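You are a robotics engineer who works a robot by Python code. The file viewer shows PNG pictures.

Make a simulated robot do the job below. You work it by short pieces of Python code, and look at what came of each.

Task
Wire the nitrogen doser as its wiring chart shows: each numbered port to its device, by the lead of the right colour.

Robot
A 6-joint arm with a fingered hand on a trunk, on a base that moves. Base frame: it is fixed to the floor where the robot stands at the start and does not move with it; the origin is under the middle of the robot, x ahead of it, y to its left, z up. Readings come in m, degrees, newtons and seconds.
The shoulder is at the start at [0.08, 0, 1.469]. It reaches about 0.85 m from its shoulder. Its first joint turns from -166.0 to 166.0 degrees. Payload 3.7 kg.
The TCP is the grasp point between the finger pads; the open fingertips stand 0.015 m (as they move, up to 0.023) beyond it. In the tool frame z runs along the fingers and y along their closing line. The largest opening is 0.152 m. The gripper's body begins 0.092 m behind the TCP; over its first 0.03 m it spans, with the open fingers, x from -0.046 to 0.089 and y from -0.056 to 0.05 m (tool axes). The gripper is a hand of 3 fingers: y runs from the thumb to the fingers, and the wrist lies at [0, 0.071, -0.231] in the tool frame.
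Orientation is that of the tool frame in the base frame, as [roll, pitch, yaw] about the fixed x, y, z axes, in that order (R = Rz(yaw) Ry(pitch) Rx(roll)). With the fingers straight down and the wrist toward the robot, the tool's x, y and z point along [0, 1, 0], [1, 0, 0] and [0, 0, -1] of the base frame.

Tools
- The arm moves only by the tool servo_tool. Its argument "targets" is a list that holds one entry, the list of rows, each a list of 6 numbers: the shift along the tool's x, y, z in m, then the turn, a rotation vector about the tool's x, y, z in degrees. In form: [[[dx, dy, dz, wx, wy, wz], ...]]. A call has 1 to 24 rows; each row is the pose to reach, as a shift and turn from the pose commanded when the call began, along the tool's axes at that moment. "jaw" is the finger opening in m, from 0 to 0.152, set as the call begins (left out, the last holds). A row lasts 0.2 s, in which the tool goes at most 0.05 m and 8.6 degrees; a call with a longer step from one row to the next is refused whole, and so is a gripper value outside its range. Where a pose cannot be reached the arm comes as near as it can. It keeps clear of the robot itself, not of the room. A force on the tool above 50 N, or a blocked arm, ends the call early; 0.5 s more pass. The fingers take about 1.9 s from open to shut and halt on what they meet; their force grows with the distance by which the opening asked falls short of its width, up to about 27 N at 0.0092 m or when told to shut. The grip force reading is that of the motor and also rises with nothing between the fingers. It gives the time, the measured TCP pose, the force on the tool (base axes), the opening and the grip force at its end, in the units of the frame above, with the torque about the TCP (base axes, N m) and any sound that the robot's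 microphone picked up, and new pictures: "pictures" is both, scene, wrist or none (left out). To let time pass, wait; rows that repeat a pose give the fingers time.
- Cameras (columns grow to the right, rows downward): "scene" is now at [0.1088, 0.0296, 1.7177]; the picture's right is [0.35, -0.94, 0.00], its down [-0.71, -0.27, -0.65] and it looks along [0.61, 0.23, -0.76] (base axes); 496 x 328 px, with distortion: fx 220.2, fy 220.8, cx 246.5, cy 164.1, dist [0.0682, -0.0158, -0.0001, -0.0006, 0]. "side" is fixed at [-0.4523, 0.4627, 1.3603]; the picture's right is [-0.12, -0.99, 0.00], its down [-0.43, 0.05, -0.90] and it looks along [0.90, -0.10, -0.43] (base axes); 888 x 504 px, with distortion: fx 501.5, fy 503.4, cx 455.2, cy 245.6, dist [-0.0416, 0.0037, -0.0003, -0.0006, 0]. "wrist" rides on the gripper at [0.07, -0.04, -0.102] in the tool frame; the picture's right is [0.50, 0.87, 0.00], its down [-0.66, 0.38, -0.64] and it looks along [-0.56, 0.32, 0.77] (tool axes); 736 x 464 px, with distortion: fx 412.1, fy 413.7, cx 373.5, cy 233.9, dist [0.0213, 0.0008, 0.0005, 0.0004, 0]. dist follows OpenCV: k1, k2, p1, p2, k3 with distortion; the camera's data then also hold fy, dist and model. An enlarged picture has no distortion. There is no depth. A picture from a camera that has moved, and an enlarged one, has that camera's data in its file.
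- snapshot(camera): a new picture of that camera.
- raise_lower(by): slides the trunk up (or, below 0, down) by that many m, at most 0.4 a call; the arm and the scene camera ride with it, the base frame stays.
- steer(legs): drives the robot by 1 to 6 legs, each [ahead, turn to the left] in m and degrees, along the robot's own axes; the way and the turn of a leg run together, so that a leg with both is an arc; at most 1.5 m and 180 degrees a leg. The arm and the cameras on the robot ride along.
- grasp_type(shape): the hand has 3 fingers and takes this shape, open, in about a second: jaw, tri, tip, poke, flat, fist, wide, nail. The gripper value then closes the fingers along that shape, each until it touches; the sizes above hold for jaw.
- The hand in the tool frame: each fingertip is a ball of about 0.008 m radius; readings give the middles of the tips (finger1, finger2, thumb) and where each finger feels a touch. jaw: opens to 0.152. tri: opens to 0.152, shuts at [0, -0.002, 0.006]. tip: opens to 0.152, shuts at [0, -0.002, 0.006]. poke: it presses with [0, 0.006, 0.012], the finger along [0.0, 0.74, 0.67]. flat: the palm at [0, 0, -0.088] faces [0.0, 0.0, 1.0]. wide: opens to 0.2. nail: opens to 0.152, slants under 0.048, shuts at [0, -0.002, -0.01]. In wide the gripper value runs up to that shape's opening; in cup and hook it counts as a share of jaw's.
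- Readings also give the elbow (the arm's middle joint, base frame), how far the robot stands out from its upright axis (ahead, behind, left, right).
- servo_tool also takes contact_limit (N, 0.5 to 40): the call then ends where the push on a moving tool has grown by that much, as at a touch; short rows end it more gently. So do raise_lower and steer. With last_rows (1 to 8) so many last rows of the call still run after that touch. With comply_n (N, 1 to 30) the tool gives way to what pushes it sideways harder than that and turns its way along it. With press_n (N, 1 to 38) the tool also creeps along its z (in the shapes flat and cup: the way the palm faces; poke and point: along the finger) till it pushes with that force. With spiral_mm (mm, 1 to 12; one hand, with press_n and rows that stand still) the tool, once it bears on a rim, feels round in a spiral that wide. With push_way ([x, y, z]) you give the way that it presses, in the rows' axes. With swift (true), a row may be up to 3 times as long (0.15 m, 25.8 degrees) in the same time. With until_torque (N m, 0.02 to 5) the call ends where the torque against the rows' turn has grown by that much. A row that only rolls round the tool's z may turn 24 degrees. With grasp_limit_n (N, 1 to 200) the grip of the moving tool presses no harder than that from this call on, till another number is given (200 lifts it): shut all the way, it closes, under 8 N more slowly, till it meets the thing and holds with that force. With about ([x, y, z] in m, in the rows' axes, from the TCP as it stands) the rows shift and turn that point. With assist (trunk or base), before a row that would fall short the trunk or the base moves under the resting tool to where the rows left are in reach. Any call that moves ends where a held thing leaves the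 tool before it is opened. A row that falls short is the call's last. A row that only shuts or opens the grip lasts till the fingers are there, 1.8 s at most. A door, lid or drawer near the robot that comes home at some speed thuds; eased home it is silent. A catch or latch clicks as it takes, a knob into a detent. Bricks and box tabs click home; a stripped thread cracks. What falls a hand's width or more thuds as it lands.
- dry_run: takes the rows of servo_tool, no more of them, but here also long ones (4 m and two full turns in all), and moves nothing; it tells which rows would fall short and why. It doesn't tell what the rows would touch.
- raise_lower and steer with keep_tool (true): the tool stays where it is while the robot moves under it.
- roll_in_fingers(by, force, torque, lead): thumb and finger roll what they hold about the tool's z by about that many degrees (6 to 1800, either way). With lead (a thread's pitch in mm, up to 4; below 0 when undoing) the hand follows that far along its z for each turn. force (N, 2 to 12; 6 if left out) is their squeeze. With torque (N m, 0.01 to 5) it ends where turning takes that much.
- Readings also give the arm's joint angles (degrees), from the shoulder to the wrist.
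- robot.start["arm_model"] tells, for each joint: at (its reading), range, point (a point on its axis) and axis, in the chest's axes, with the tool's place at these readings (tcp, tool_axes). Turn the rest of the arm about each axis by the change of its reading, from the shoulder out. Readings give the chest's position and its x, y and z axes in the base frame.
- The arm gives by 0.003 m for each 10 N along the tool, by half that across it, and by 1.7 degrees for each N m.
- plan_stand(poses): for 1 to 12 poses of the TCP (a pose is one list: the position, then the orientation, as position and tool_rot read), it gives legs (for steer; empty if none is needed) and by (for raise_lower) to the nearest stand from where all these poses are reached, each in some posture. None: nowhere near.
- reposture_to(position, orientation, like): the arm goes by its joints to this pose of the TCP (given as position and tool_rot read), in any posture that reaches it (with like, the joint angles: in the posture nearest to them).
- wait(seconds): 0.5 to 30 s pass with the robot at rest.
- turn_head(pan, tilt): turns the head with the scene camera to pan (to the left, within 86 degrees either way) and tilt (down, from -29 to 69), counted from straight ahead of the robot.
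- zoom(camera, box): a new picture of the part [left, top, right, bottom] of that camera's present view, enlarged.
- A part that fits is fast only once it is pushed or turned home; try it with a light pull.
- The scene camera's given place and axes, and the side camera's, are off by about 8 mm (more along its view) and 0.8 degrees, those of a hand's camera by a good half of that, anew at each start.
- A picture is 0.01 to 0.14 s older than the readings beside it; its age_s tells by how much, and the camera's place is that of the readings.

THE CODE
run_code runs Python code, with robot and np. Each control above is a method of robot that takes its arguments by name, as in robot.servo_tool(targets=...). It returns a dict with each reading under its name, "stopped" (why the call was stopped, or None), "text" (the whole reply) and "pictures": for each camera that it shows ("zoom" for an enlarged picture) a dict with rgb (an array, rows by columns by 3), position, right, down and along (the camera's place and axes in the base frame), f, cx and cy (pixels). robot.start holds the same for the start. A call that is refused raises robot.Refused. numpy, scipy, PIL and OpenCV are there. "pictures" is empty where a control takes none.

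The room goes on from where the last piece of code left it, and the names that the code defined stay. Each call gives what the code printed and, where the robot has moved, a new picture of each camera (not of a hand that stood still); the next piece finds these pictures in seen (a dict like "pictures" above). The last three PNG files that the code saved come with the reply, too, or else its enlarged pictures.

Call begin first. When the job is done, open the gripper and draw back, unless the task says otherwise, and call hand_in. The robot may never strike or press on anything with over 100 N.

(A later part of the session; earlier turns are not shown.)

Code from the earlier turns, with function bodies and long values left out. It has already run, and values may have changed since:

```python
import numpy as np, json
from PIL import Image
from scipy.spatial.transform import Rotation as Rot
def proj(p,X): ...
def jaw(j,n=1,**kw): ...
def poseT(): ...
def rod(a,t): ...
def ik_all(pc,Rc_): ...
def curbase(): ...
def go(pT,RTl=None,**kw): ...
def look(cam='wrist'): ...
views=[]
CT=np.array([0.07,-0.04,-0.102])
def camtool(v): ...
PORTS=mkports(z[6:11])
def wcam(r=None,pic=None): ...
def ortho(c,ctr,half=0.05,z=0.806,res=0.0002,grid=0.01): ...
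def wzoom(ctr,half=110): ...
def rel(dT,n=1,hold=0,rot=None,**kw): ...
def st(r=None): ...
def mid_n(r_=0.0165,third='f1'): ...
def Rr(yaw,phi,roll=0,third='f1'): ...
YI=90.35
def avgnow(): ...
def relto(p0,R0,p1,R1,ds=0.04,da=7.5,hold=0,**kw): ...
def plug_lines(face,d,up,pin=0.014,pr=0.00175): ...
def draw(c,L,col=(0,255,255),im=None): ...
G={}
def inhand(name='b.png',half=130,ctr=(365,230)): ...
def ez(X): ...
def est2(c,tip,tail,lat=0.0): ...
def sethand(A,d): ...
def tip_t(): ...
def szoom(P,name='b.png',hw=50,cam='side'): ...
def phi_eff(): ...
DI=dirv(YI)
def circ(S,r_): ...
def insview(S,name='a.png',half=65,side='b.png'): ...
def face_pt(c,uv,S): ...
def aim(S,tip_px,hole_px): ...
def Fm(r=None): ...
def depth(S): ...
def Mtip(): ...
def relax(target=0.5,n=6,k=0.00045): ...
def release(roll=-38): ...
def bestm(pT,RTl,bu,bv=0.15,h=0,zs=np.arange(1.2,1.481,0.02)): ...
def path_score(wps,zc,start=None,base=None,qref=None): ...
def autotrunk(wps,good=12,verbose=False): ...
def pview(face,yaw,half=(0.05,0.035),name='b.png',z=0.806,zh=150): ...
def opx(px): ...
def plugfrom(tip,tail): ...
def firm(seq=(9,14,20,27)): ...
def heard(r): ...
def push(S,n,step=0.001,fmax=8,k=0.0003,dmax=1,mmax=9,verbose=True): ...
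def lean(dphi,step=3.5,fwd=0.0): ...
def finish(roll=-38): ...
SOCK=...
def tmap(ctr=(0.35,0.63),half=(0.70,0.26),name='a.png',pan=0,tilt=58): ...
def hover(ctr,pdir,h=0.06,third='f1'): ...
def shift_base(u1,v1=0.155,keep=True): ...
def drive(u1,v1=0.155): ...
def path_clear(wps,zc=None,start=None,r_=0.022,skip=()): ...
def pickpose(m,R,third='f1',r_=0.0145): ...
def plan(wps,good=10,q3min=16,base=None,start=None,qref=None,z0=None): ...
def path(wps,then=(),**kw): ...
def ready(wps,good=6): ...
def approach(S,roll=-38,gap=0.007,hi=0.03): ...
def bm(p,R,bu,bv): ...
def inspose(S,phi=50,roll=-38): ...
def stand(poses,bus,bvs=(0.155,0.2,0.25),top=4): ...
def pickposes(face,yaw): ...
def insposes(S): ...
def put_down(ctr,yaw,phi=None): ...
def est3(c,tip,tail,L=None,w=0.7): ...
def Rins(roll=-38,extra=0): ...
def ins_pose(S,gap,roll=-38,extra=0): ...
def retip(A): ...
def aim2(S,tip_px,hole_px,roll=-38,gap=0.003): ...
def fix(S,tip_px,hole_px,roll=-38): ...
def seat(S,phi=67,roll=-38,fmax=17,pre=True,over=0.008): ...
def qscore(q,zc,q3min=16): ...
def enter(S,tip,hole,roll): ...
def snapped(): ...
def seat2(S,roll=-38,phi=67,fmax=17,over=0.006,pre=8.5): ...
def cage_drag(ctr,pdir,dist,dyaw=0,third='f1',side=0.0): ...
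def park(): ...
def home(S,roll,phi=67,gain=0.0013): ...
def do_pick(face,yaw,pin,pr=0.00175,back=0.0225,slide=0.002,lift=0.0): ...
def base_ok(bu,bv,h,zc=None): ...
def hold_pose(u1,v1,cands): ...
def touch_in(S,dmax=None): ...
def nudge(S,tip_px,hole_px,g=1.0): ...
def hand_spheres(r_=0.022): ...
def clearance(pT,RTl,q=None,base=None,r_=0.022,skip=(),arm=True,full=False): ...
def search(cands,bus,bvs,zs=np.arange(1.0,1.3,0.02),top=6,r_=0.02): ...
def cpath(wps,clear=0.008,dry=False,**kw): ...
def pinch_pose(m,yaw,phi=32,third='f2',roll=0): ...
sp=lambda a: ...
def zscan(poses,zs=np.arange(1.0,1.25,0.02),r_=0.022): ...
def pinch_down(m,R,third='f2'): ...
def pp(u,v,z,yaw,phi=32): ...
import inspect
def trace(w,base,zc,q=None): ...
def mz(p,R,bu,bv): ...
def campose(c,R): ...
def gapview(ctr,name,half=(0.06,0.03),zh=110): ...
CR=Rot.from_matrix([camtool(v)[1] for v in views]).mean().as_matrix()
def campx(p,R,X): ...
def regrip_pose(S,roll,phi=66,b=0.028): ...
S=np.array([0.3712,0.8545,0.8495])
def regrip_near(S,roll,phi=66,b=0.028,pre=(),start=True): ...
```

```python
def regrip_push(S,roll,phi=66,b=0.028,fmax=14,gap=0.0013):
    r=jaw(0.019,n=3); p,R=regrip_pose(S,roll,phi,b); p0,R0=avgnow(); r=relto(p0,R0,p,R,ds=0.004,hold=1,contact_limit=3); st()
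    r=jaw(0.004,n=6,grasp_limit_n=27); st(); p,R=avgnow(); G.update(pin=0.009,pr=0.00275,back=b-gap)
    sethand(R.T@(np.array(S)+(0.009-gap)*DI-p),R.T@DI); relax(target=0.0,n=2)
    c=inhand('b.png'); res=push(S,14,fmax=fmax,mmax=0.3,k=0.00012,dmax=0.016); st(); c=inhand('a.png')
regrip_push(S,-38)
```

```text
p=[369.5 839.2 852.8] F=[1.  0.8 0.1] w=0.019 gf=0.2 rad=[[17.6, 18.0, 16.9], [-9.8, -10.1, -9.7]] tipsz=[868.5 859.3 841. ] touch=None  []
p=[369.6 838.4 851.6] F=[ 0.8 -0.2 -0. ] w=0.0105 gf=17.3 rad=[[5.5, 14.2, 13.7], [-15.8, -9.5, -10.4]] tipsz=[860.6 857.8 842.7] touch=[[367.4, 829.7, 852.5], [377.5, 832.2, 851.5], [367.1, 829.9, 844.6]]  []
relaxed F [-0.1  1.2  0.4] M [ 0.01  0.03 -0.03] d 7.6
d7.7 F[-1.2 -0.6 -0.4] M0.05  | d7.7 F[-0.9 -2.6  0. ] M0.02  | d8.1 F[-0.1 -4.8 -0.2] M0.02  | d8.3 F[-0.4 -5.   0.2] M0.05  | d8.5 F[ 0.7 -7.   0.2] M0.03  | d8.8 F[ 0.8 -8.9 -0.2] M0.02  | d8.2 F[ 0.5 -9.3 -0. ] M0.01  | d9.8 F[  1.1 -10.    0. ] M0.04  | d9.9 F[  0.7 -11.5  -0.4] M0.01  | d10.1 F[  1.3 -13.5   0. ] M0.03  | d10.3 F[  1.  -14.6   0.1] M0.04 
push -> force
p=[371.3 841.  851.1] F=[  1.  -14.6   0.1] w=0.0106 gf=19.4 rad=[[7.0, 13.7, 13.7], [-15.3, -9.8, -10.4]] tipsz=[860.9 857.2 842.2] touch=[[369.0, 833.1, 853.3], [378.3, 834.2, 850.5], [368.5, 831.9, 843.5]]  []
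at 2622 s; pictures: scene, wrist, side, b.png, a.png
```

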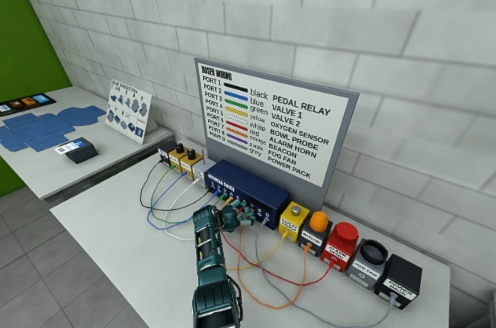

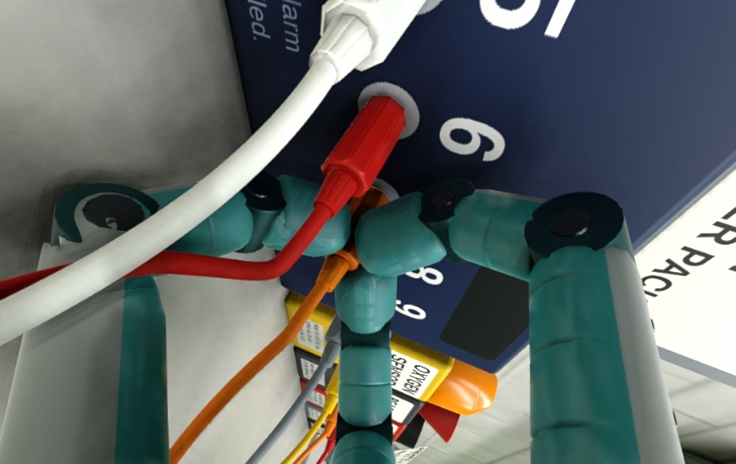

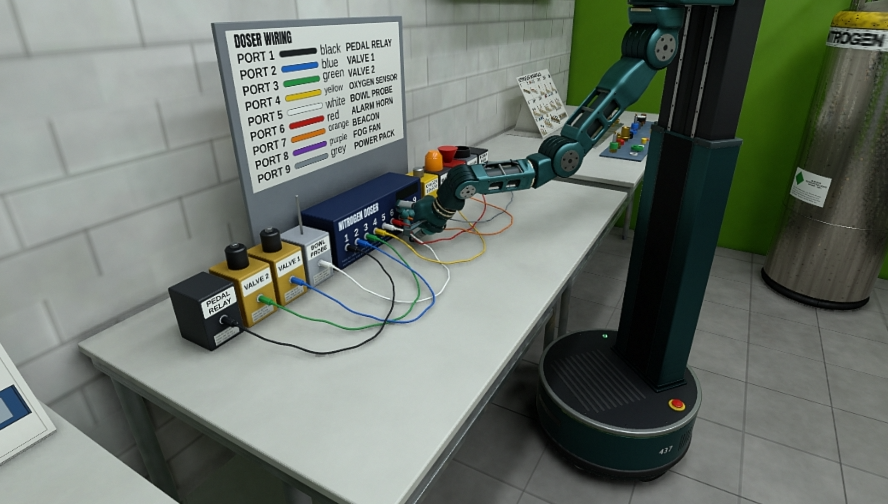

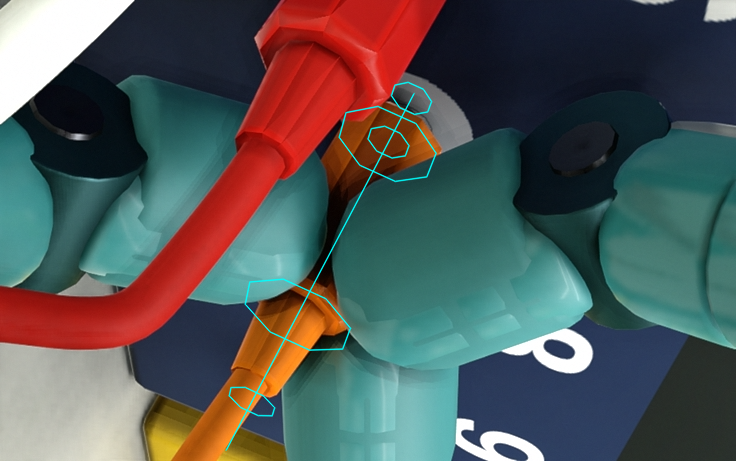

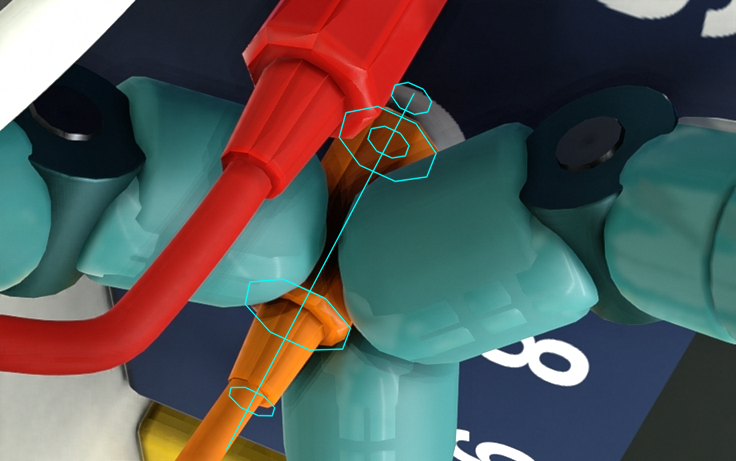

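```python
relax(target=0.0); d0=depth(S)
for i in range(4):
    r=rel(-0.0005*DI,hold=3); print(f'd{depth(S)*1000:.1f}',Fm().round(1),heard(r))
    if Fm()@DI>2.5: break
relax(target=0.0)
def release2(roll):
    r=jaw(0.019,n=3); st()
    r=rel(-0.022*DI,n=5,hold=1,contact_limit=3); st()
    r=rel(-0.006*DI+[0,0,0.006],n=2); r=jaw(0.026,n=2)
    up=rod(DI,np.radians(roll))@np.array([0,0,1.])
    r=rel(-0.012*DI+0.012*up+[0,0,0.006],n=4,contact_limit=3); st()
    r=rel(-0.010*DI+0.01*up+[0,0,0.04],n=5,contact_limit=3); st()
release2(-38)
def topview(u):
    p,R=campose([u,0.840,1.09],Rr(105,32,8)); p0,R0=poseT()
    w=[(np.array([p0[0],min(p0[1],0.80),max(p0[2],0.99)]),Rr(100,45,-10)),(p,R)]
    cpath(w,contact_limit=5); jaw(0.05,n=3)
topview(0.33); gapview(PORTS[7],'a.png')
```

```text
relaxed F [0.2 0.4 0. ] M [0.02 0.   0.03] d 9.5
d9.4 [-0.4  1.8 -0.2] []
d9.4 [-1.4  4.4  0.1] []
relaxed F [ 0.6 -0.3 -0.1] M [-0.04 -0.01  0.02] d 9.5
p=[371.4 840.3 851.1] F=[ 0.2 -0.1  0.2] w=0.0178 gf=0.1 rad=[[15.8, 17.9, 17.9], [-10.5, -9.5, -9.7]] tipsz=[865.9 857.2 838.3] touch=None  []
p=[371.9 818.8 853.2] F=[ 0.4  0.7 -0.2] w=0.0182 gf=0.0 rad=[[17.2, 17.9, 17.9], [-9.6, -9.5, -9.7]] tipsz=[869.  859.3 840.4] touch=None  []
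p=[363.9 801.1 874.1] F=[-0.2 -0.4 -0.6] w=0.025 gf=0.0 rad=[[21.6, 20.8, 21.8], [-9.8, -10.2, -9.9]] tipsz=[893.5 881.4 857.9] touch=None  []
p=[358.7 789.5 921.6] F=[-0. -1.  0.] w=0.025 gf=0.0 rad=[[21.6, 20.8, 21.8], [-9.8, -10.2, -9.9]] tipsz=[941.  928.9 905.4] touch=None  []
at 2652 s; pictures: scene, wrist, side, a.png
```

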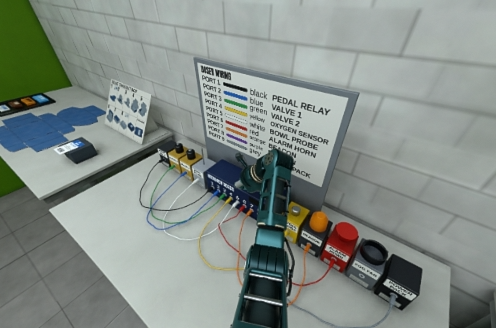

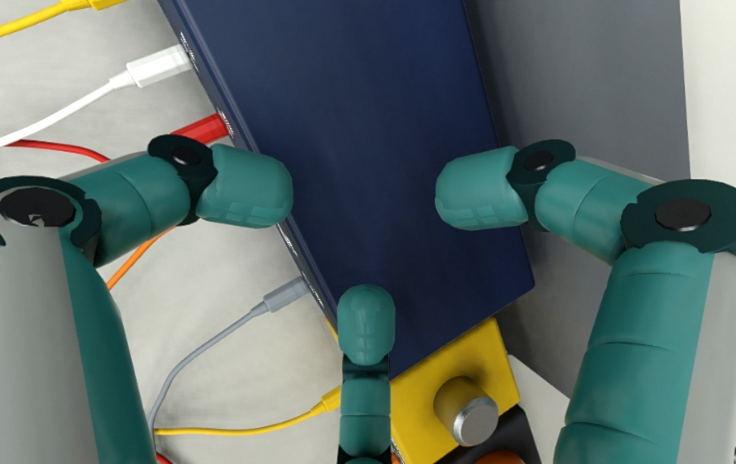

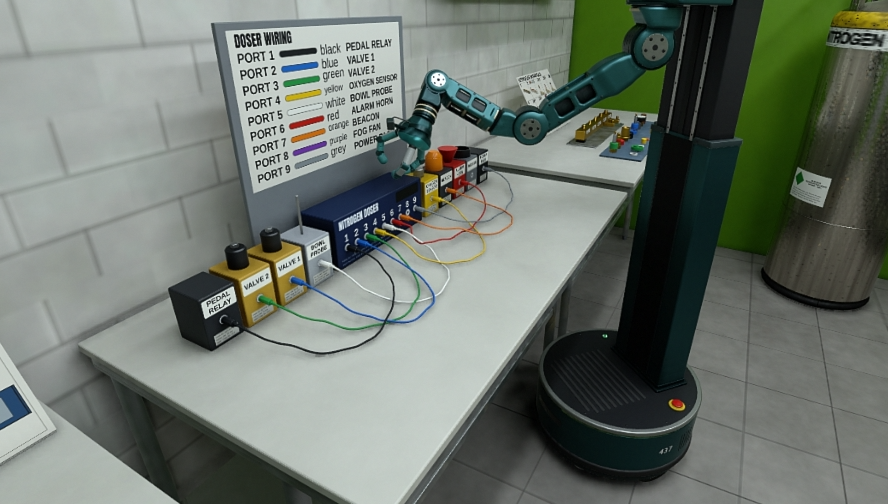

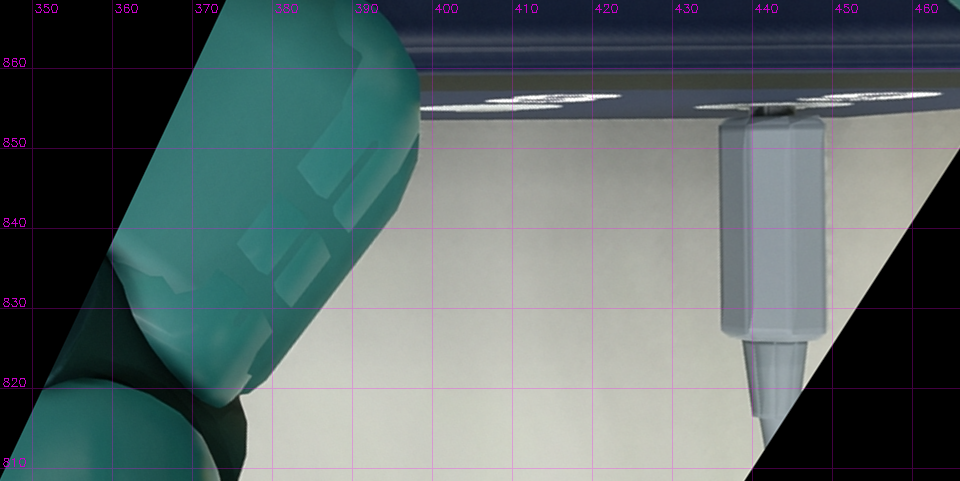

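```python
r=rel([0.05,0,0],n=3,hold=1); gapview((PORTS[5]+PORTS[6])/2,'a.png',zh=130)
```

```text
at 2654 s; pictures: scene, wrist, side, a.png
```

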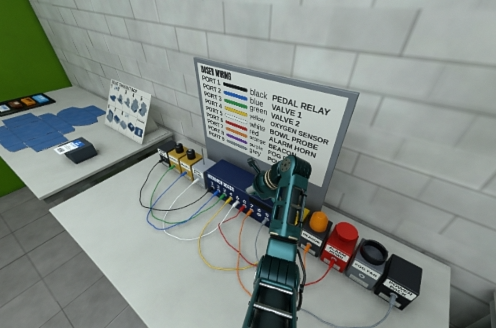

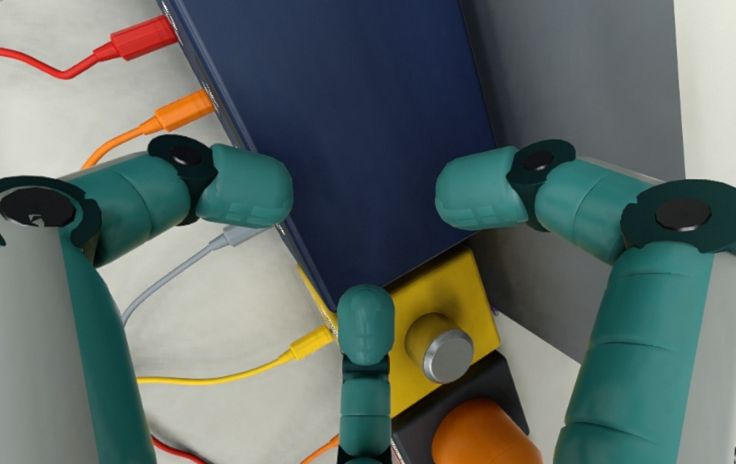

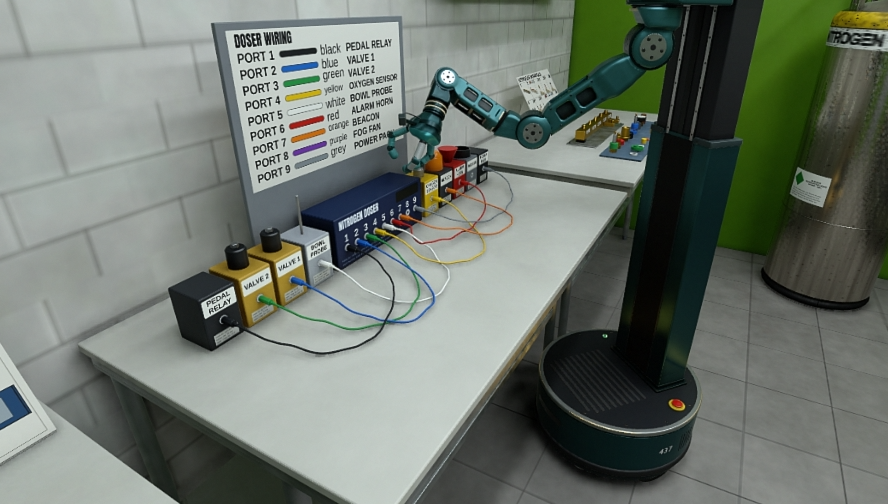

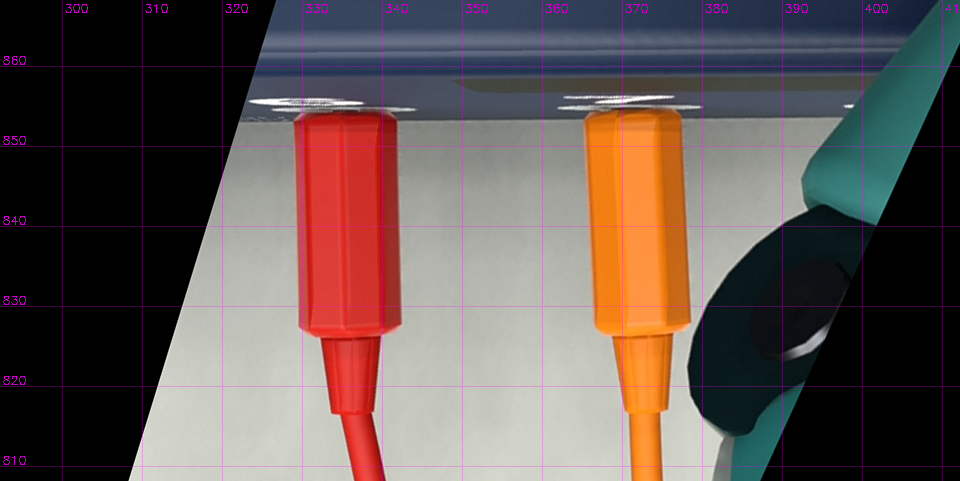

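```python
def gapimg(ctr,half=(0.022,0.022),zh=62):
    cw=wcam(look()); c=np.array([ctr[0],ctr[1]-0.012,0.8495]); zp=wzoom(proj(cw,c)[0],zh); cz=wcam(pic=zp)
    return ortho(cz,c[:2],half,z=0.8495,res=0.000125,grid=0.01)
ims=[]
p0,R0=poseT(); cpath([(p0+[0,0,0.05],R0)])
for k in ['oxygen','beacon']:
    w=[campose([SOCK[k][0]+0.02,0.841,1.14],Rr(105,32,8))]; print(k,clearance(*w[0],r_=0.035,full=True)[:2],plan(w)[0])
    if plan(w)[0]>2: cpath(w,contact_limit=5); ims.append(gapimg(SOCK[k]))
if ims: Image.fromarray(np.hstack(ims)).save('a.png')
for k in ['horn','power']:
    w=[campose([SOCK[k][0]+0.02,0.841,1.14],Rr(105,32,8))]; print(k,clearance(*w[0],r_=0.035,full=True)[:2],plan(w)[0])
```

```text
oxygen [(np.float64(41.4), 'beacontop', 9), (np.float64(45.7), 'horntop', 10)] 6.830491523406565
beacon [(np.float64(44.0), 'horntop', 10), (np.float64(56.3), 'beacontop', 16)] 5.2177209950556716
horn [(np.float64(57.7), 'horntop', 16), (np.float64(70.0), 'fogtop', 10)] 0.8547643889237406
power [(np.float64(103.3), 'power', 16), (np.float64(119.6), 'fogtop', 18)] -0.4561093711778881
at 2670 s; pictures: scene, wrist, side, a.png
```

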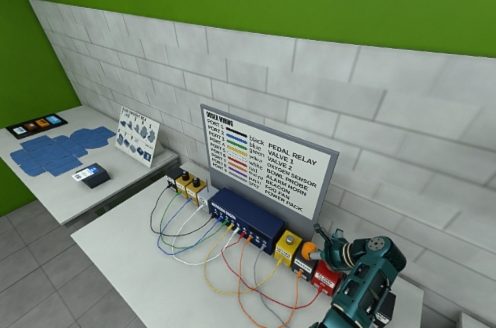

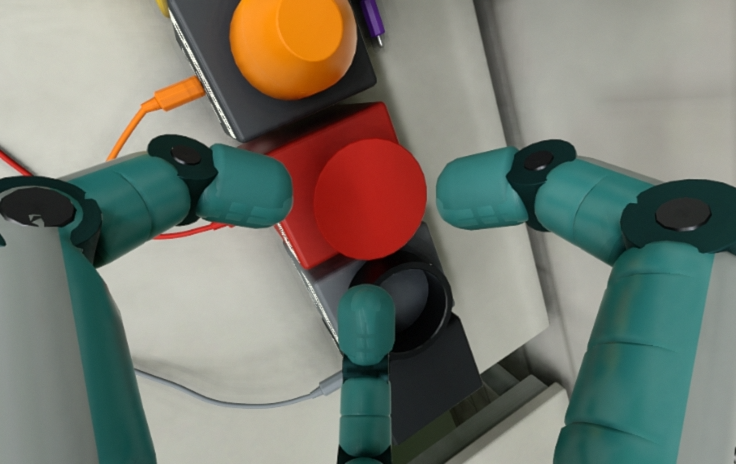

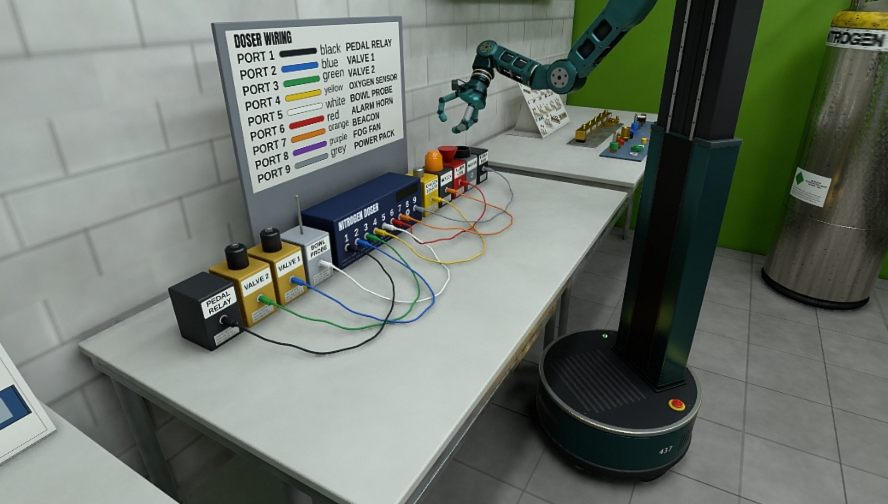

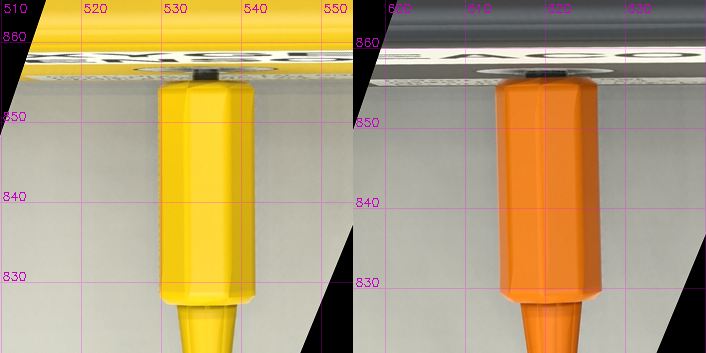

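```python
def regrip_near(S,roll,phi=66,b=0.028,pre=(),start=True,name='a.png'):
    p,R=regrip_pose(S,roll,phi,b); up=rod(DI,np.radians(roll))@np.array([0,0,1.])
    w=[(p-0.045*DI+[0,0,0.06],R),(p-0.040*DI+[0,0,0.012],R),(p-0.030*DI+0.003*up,R),(p-0.012*DI,R)]
    if start:
        jaw(0.023,n=2); cpath(list(pre)+w[:1],contact_limit=5) if pre else path(w[:1])
    ready(w+[(p+0.008*DI,R)],good=18)
    for x in w[1:]:
        r=go(*x,ds=0.006,quiet=True,contact_limit=3.5)
        if r['stopped']: st(); raise RuntimeError('touch')
    st(); zp=wzoom((365,230),170); cz=wcam(pic=zp)
    Image.fromarray(draw(cz,plug_lines(np.array(S)-0.001*DI,DI,up,0.001,0.002))).save(name)
for k,S_,ro in [('oxy',SOCK['oxygen'],-26),('bea',SOCK['beacon'],-26),('p9',PORTS[8],-38),('p5',PORTS[4],-38),('p4',PORTS[3],-38),('horn',SOCK['horn'],-26),('power',SOCK['power'],-26)]:
    p,R=regrip_pose(S_,ro); c_,Rc_=curbase()
    print(k,max((round(qscore(q,z)),round(z,2)) for z in np.arange(1.1,1.47,0.03) for q in (ik_all(Rc_.T@(p-np.array([c_[0],c_[1],z])),Rc_.T@R) or [np.full(6,999.)])))
S=np.array([0.533,0.8555,0.8495])
regrip_near(S,-26,pre=[([0.60,0.78,1.02],Rr(YI,48,-10))])
```

```text
oxy (55, np.float64(1.37))
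bea (47, np.float64(1.43))
p9 (45, np.float64(1.31))
p5 (30, np.float64(1.19))
p4 (26, np.float64(1.1))
horn (43, np.float64(1.46))
power (35, np.float64(1.46))
p=[533.3 828.7 851.7] F=[ 0.1 -1.2 -0.8] w=0.0217 gf=0.0 rad=[[20.2, 20.1, 20.2], [-10.6, -9.6, -10.5]] tipsz=[872.5 854.6 839.1] touch=None  []
at 2687 s; pictures: scene, wrist, side, a.png
```

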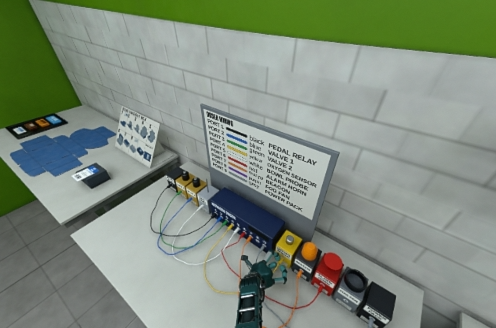

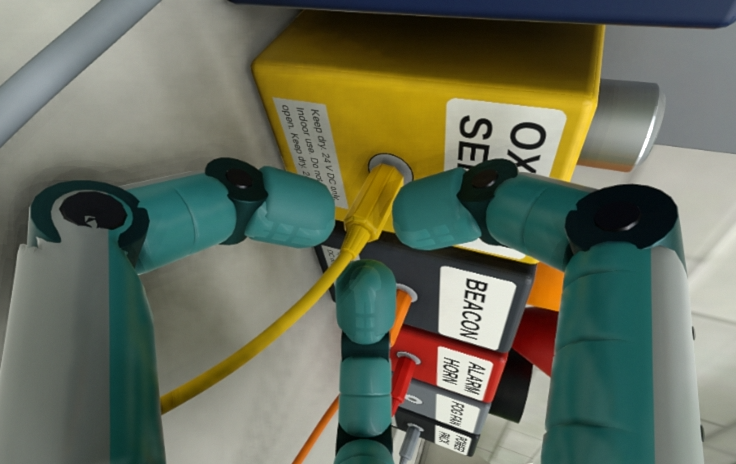

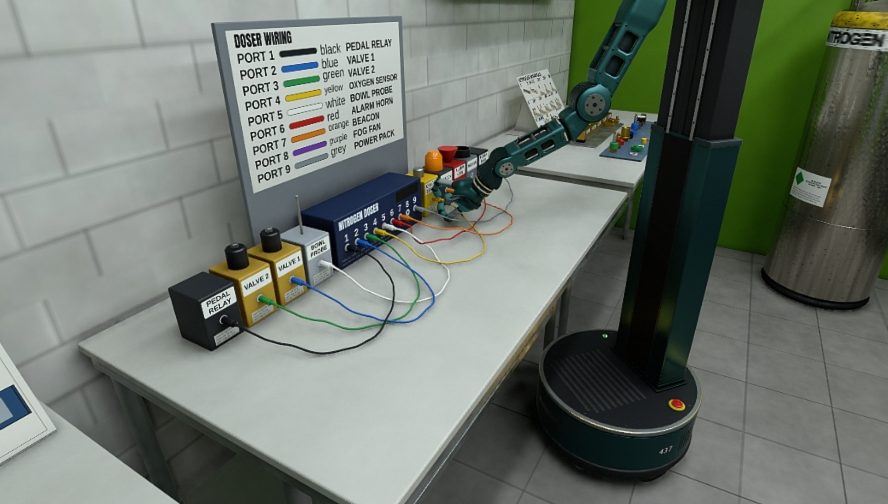

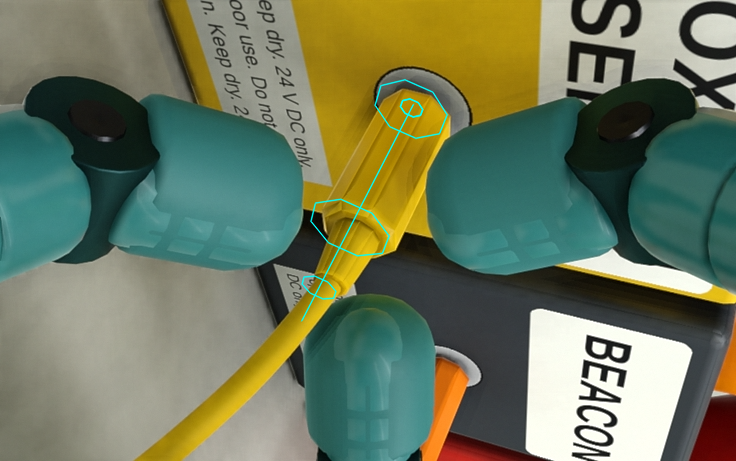

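```python
def press_fin(S,roll,gap=0.001,fmax=13.5):
    r=jaw(0.019,n=2); p,R=regrip_pose(S,roll); p0,R0=avgnow(); r=relto(p0,R0,p,R,ds=0.004,hold=1,contact_limit=3)
    if r['stopped']: st(); raise RuntimeError('touch')
    r=jaw(0.004,n=6,grasp_limit_n=27); st(); p,R=avgnow(); G.update(pin=0.009,pr=0.00275,back=0.028-gap)
    if r['gripper_width']<0.006: raise RuntimeError('odd grip')
    sethand(R.T@(np.array(S)+(0.009-gap)*DI-p),R.T@DI); relax(target=0.0,n=2)
    res=push(S,16,fmax=fmax,mmax=0.3,k=0.00012,dmax=0.016)
    relax(target=0.0)
    for i in range(3):
        r=rel(-0.0005*DI,hold=3)
        if Fm()@DI>1.8: break
    print('pull',Fm().round(1),round(depth(S)*1000,1),heard(r)); relax(target=0.0); release2(roll)
press_fin(S,-26,gap=0.0014)
S=np.array([0.6182,0.856,0.8502]); regrip_near(S,-26)
```

```text
p=[531.4 839.7 849.7] F=[0.5 0.2 0.5] w=0.0107 gf=14.4 rad=[[11.2, 14.2, 12.4], [-12.1, -10.8, -11.5]] tipsz=[863.3 853.4 843.9] touch=[[529.6, 838.1, 855.5], [537.8, 827.4, 852.6], [526.5, 826.6, 847.6]]  []
relaxed F [0.5 0.2 0.5] M [ 0.03 -0.02  0.03] d 7.6
d7.8 F[ 1.4 -0.9  1.1] M0.09  | d8.0 F[ 0.2 -2.4  0.3] M0.12  | d8.2 F[ 0.3 -3.4  1.9] M0.10  | d8.2 F[-0.1 -5.4  1.3] M0.10  | d8.4 F[-0.8 -5.3  1.3] M0.07  | d8.5 F[-0.5 -7.3  1.7] M0.08  | d8.6 F[-0.5 -8.9  1.2] M0.09  | d8.2 F[  0.8 -10.6   2.5] M0.09  | d8.4 F[ -0.2 -11.    1.7] M0.10  | d8.6 F[  0.5 -12.4   2. ] M0.08  | d9.6 F[ -0.6 -12.9   1.8] M0.10  | d10.1 F[ -0.1 -14.5   2.2] M0.12 
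push -> force
relaxed F [-0.3 -0.  -0.1] M [ 0.07 -0.01  0.04] d 7.9
pull [-1.2  1.8  0.3] 7.9 []
relaxed F [-0.1  0.  -0.1] M [0.09 0.04 0.03] d 8.0
p=[533.  839.8 851.1] F=[ 0.5 -0.4 -0.3] w=0.0184 gf=0.1 rad=[[16.9, 16.8, 17.2], [-9.7, -9.7, -9.7]] tipsz=[868.5 854.9 840.9] touch=None  []
p=[531.9 818.8 851.8] F=[ 0.1 -0.6  0.6] w=0.0189 gf=0.0 rad=[[18.1, 16.8, 17.2], [-11.0, -9.7, -9.7]] tipsz=[870.9 855.6 841.6] touch=None  []
p=[527.2 799.7 873.2] F=[-0.4 -0.4  0.8] w=0.0254 gf=0.1 rad=[[21.2, 20.9, 20.7], [-10.6, -10.9, -9.7]] tipsz=[894.6 877.2 860.6] touch=None  []
p=[521.3 789.6 923.3] F=[-1.3  0.1 -0.6] w=0.0254 gf=0.1 rad=[[21.2, 20.9, 20.7], [-10.6, -10.9, -9.7]] tipsz=[944.7 927.2 910.8] touch=None  []
p=[617.9 829.5 851.5] F=[-0.5  0.9 -0.2] w=0.0226 gf=0.0 rad=[[19.9, 20.2, 20.4], [-10.5, -10.0, -9.7]] tipsz=[871.7 855.  838.7] touch=None  []
at 2737 s; pictures: scene, wrist, side, a.png
```

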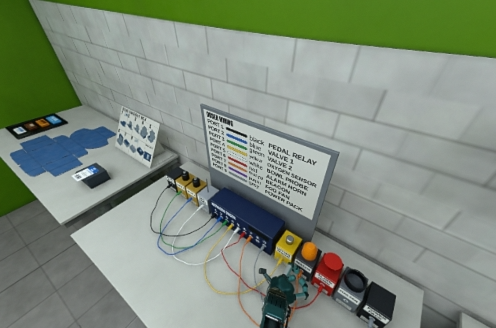

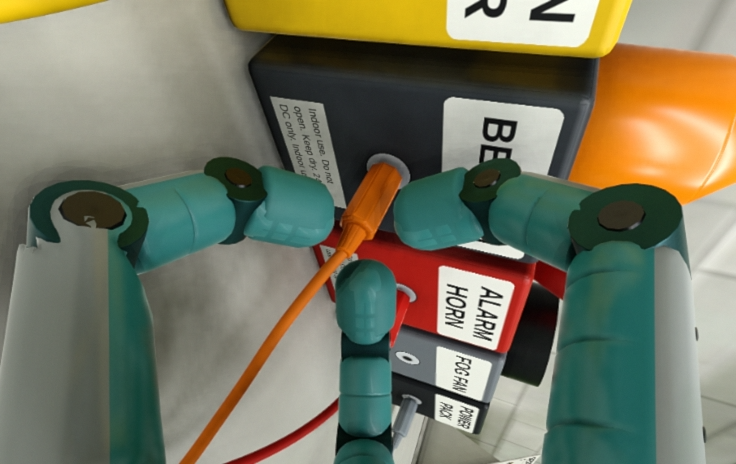

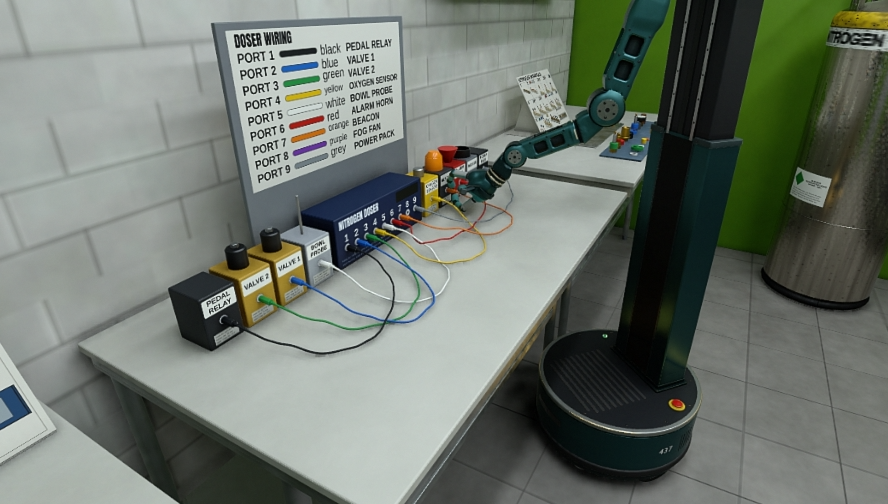

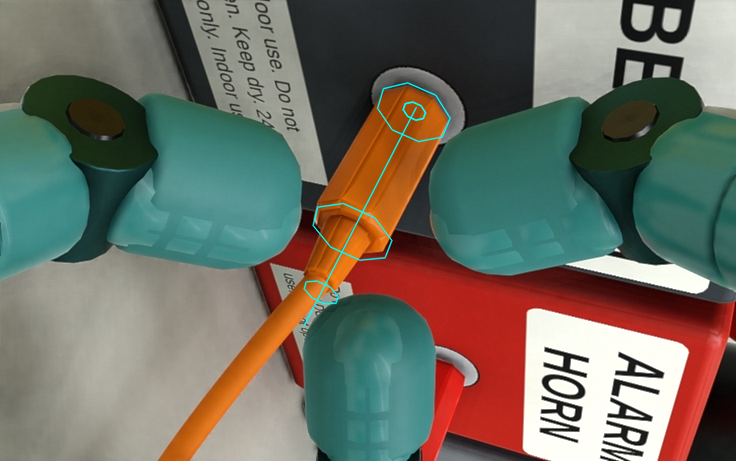

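```python
press_fin(S,-26,gap=0.0007,fmax=14)
ims=[]
p0,R0=poseT(); cpath([(np.array([p0[0],0.79,1.0]),Rr(100,45,-10))])
for k in ['beacon','oxygen']:
    w=[campose([SOCK[k][0]+0.02,0.841,1.14],Rr(105,32,8))]; cpath(w,contact_limit=5); ims.append(gapimg(SOCK[k]))
Image.fromarray(np.hstack(ims)).save('a.png')
```

```text
p=[617.4 840.5 851.3] F=[ 0.5 -0.6 -0.1] w=0.0096 gf=15.4 rad=[[6.3, 14.4, 14.0], [-14.9, -10.3, -10.2]] tipsz=[861.7 853.6 843.9] touch=[[617.1, 832.9, 853.9], [624.3, 832.9, 850.0], [614.2, 833.2, 845.6]]  []
relaxed F [ 0.5 -0.6 -0.1] M [-0.02 -0.    0.02] d 8.3
d8.4 F[ 0.7 -1.1 -0.3] M0.04  | d7.5 F[ 0.4 -3.  -0.2] M0.01  | d7.6 F[ 1.1 -4.6 -0.1] M0.04  | d7.6 F[ 0.7 -6.2  0. ] M0.01  | d7.8 F[ 1.1 -7.6 -0.3] M0.02  | d9.1 F[ 0.9 -7.6  0.1] M0.04  | d9.3 F[-0.  -8.5  0.2] M0.04  | d8.8 F[ 0.8 -9.2  0.3] M0.03  | d9.1 F[  0.9 -11.1  -0. ] M0.04  | d9.2 F[  1.2 -12.1   0.7] M0.05  | d10.2 F[  0.3 -12.9   0.3] M0.03  | d10.2 F[  0.  -13.4   1.2] M0.08  | d10.6 F[ -0.4 -15.5   0.8] M0.08 
push -> force
relaxed F [ 0.5 -0.9  0.3] M [-0.03  0.02 -0.02] d 8.9
pull [-0.9  3.  -0.3] 8.6 []
relaxed F [-0.7  0.   0.5] M [-0.04 -0.02 -0.03] d 8.7
p=[617.8 842.7 852.6] F=[-0.1 -0.2 -0.8] w=0.019 gf=0.1 rad=[[16.7, 17.9, 18.0], [-10.5, -9.7, -10.0]] tipsz=[870.  855.5 842.3] touch=None  []
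p=[619.4 820.6 852.7] F=[-0.1  1.2 -0.4] w=0.019 gf=0.1 rad=[[16.7, 17.9, 18.0], [-10.5, -9.7, -10.0]] tipsz=[870.1 855.7 842.5] touch=None  []
p=[612.4 803.2 877. ] F=[ 0.3  0.1 -0.1] w=0.025 gf=0.1 rad=[[21.4, 22.0, 21.4], [-9.0, -8.8, -10.0]] tipsz=[898.2 879.3 863.7] touch=None  []
p=[608.6 793.  924.4] F=[-0.6 -0.9  0.2] w=0.025 gf=0.0 rad=[[21.4, 22.0, 21.4], [-9.0, -8.8, -10.0]] tipsz=[945.6 926.7 911.1] touch=None  []
at 2792 s; pictures: scene, wrist, side, a.png
```

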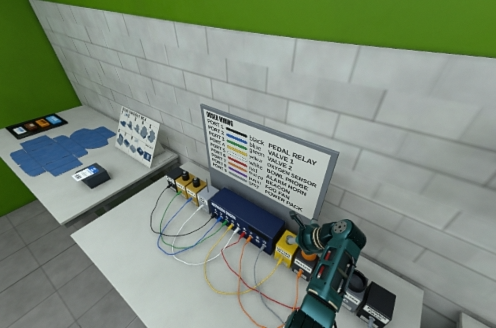

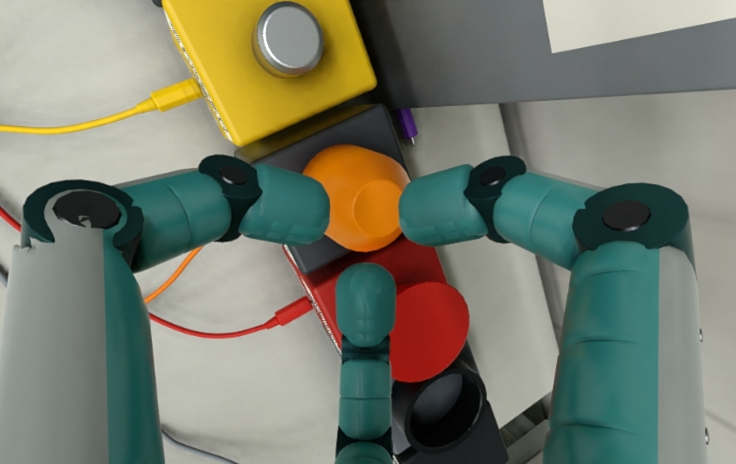

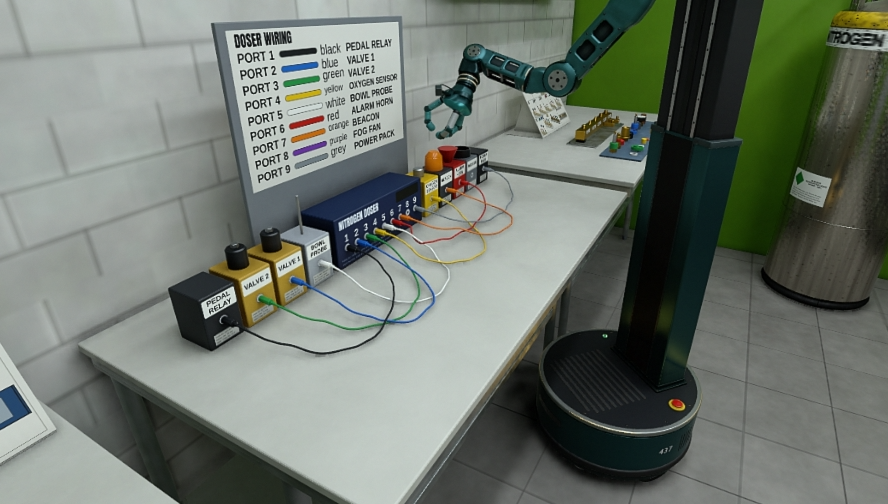

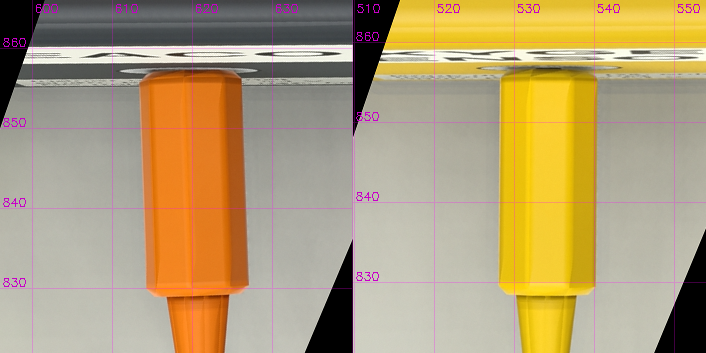

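```python
S=np.array([0.4418,0.8548,0.8497]); regrip_near(S,-36,pre=[([0.48,0.78,1.0],Rr(YI,48,-15))])
```

```text
p=[442.2 827.1 851. ] F=[-0.5 -0.6  0. ] w=0.0221 gf=0.0 rad=[[19.3, 18.9, 20.1], [-9.2, -11.0, -10.3]] tipsz=[868.3 857.1 836.6] touch=None  []
at 2811 s; pictures: scene, wrist, side, a.png
```

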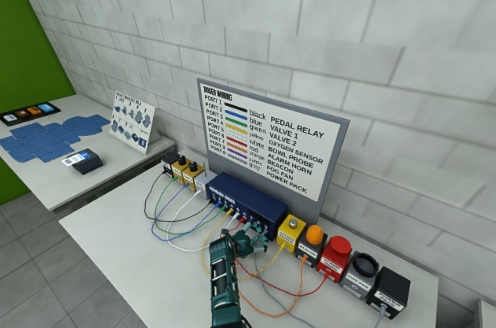

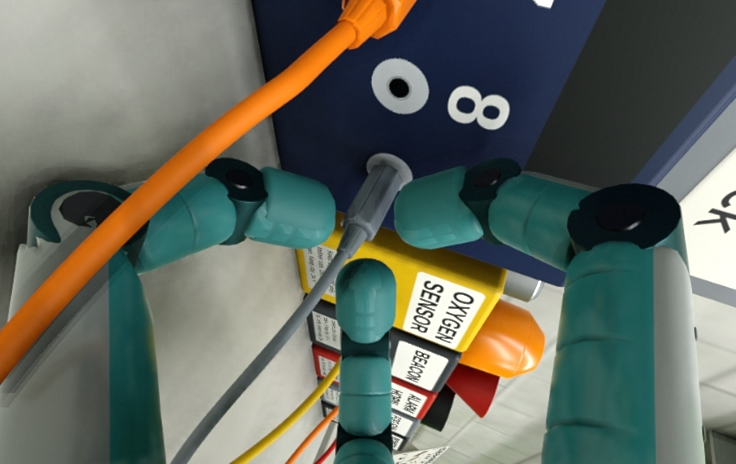

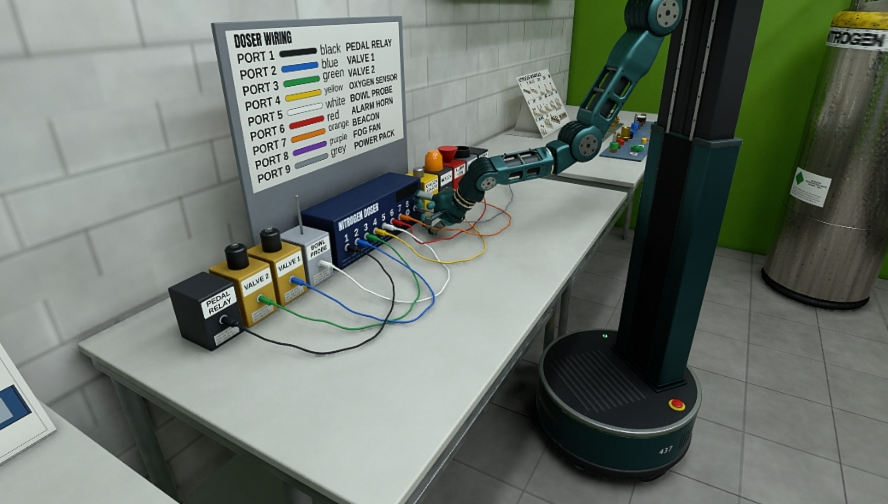

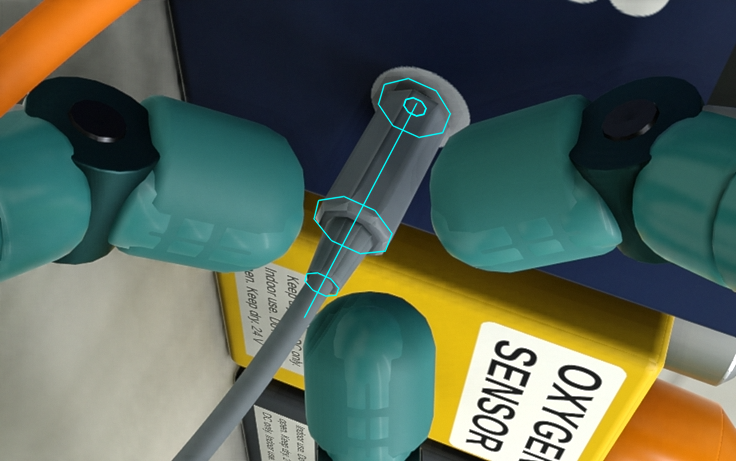

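```python
press_fin(S,-36,gap=0.0012,fmax=14)
ims=[]
p0,R0=poseT(); cpath([(np.array([p0[0],0.79,1.0]),Rr(100,45,-10))])
w=[campose([PORTS[8][0]+0.015,0.841,1.13],Rr(105,32,8))]; cpath(w,contact_limit=5); ims.append(gapimg(PORTS[8]))
for i in (3,1):
    w=[campose([PORTS[i][0]+0.035,0.840,1.12],Rr(110,32,8))]; print(i,clearance(*w[0],full=True)[:2],plan(w)[0])
    if plan(w)[0]>2:
        cpath(w,contact_limit=5); ims+= [gapimg(PORTS[i+1]),gapimg(PORTS[i])]
        if i==1: ims.append(gapimg(PORTS[0]))
Image.fromarray(np.hstack(ims)).resize((int(len(ims)*352*0.7),int(352*0.7))).save('a.png')
```

```text
p=[439.6 837.6 850.7] F=[ 0.7 -0.   0.2] w=0.0104 gf=13.3 rad=[[7.3, 16.1, 12.0], [-13.8, -10.4, -10.6]] tipsz=[860.8 856.5 843.9] touch=[[437.0, 831.5, 853.2], [448.2, 829.2, 852.3], [438.6, 830.5, 844.9]]  []
relaxed F [ 0.3 -0.6 -0.1] M [ 0.   -0.01 -0.02] d 7.8
d9.6 F[ 0.1 -2.4  0. ] M0.04  | d9.7 F[ 0.4 -4.8 -0. ] M0.02  | d9.7 F[-0.2 -5.9  0.1] M0.05  | d10.4 F[-0.2 -7.4  0. ] M0.03  | d10.8 F[ 0.3 -8.  -0.1] M0.02  | d10.3 F[ 0.1 -9.2  0. ] M0.03  | d10.5 F[  1.  -10.7  -0.1] M0.00  | d10.7 F[  0.6 -12.2   0.5] M0.06  | d11.7 F[  1.2 -13.8   0.2] M0.03  | d11.9 F[  0.5 -14.5   0.2] M0.06 
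push -> force
relaxed F [-0.1  0.6  0.3] M [-0.05  0.03 -0.02] d 11.6
pull [-0.   2.4  0.2] 11.7 []
relaxed F [-0.1  0.1  0. ] M [-0.04  0.01 -0.01] d 11.5
p=[441.4 841.4 850.8] F=[ 0.1 -0.3 -0.3] w=0.0184 gf=0.1 rad=[[15.8, 17.8, 17.6], [-10.5, -9.9, -9.5]] tipsz=[865.9 856.7 838.4] touch=[None, [449.6, 828.8, 852.8], None]  []
p=[440.9 818.6 851.8] F=[ 0.7 -0.4  0.1] w=0.0186 gf=0.1 rad=[[17.8, 17.4, 17.6], [-10.1, -10.0, -9.5]] tipsz=[868.  858.  839.4] touch=None  []
p=[435.7 801.1 873.2] F=[-0.6 -0.4 -0.5] w=0.0257 gf=0.1 rad=[[22.0, 20.6, 22.5], [-10.1, -9.8, -9.6]] tipsz=[892.7 880.  856.5] touch=None  []
p=[428.4 790.7 924.1] F=[-0.1 -0.2  0.8] w=0.0257 gf=0.0 rad=[[22.0, 20.6, 22.5], [-10.1, -9.8, -9.6]] tipsz=[943.7 930.8 907.4] touch=None  []
3 [(np.float64(61.3), 'doser', 10), (np.float64(65.2), 'chart', 4)] 8.350510250662438
1 [(np.float64(61.3), 'doser', 10), (np.float64(65.2), 'chart', 4)] 9.451308074873594
at 2868 s; pictures: scene, wrist, side, a.png
```

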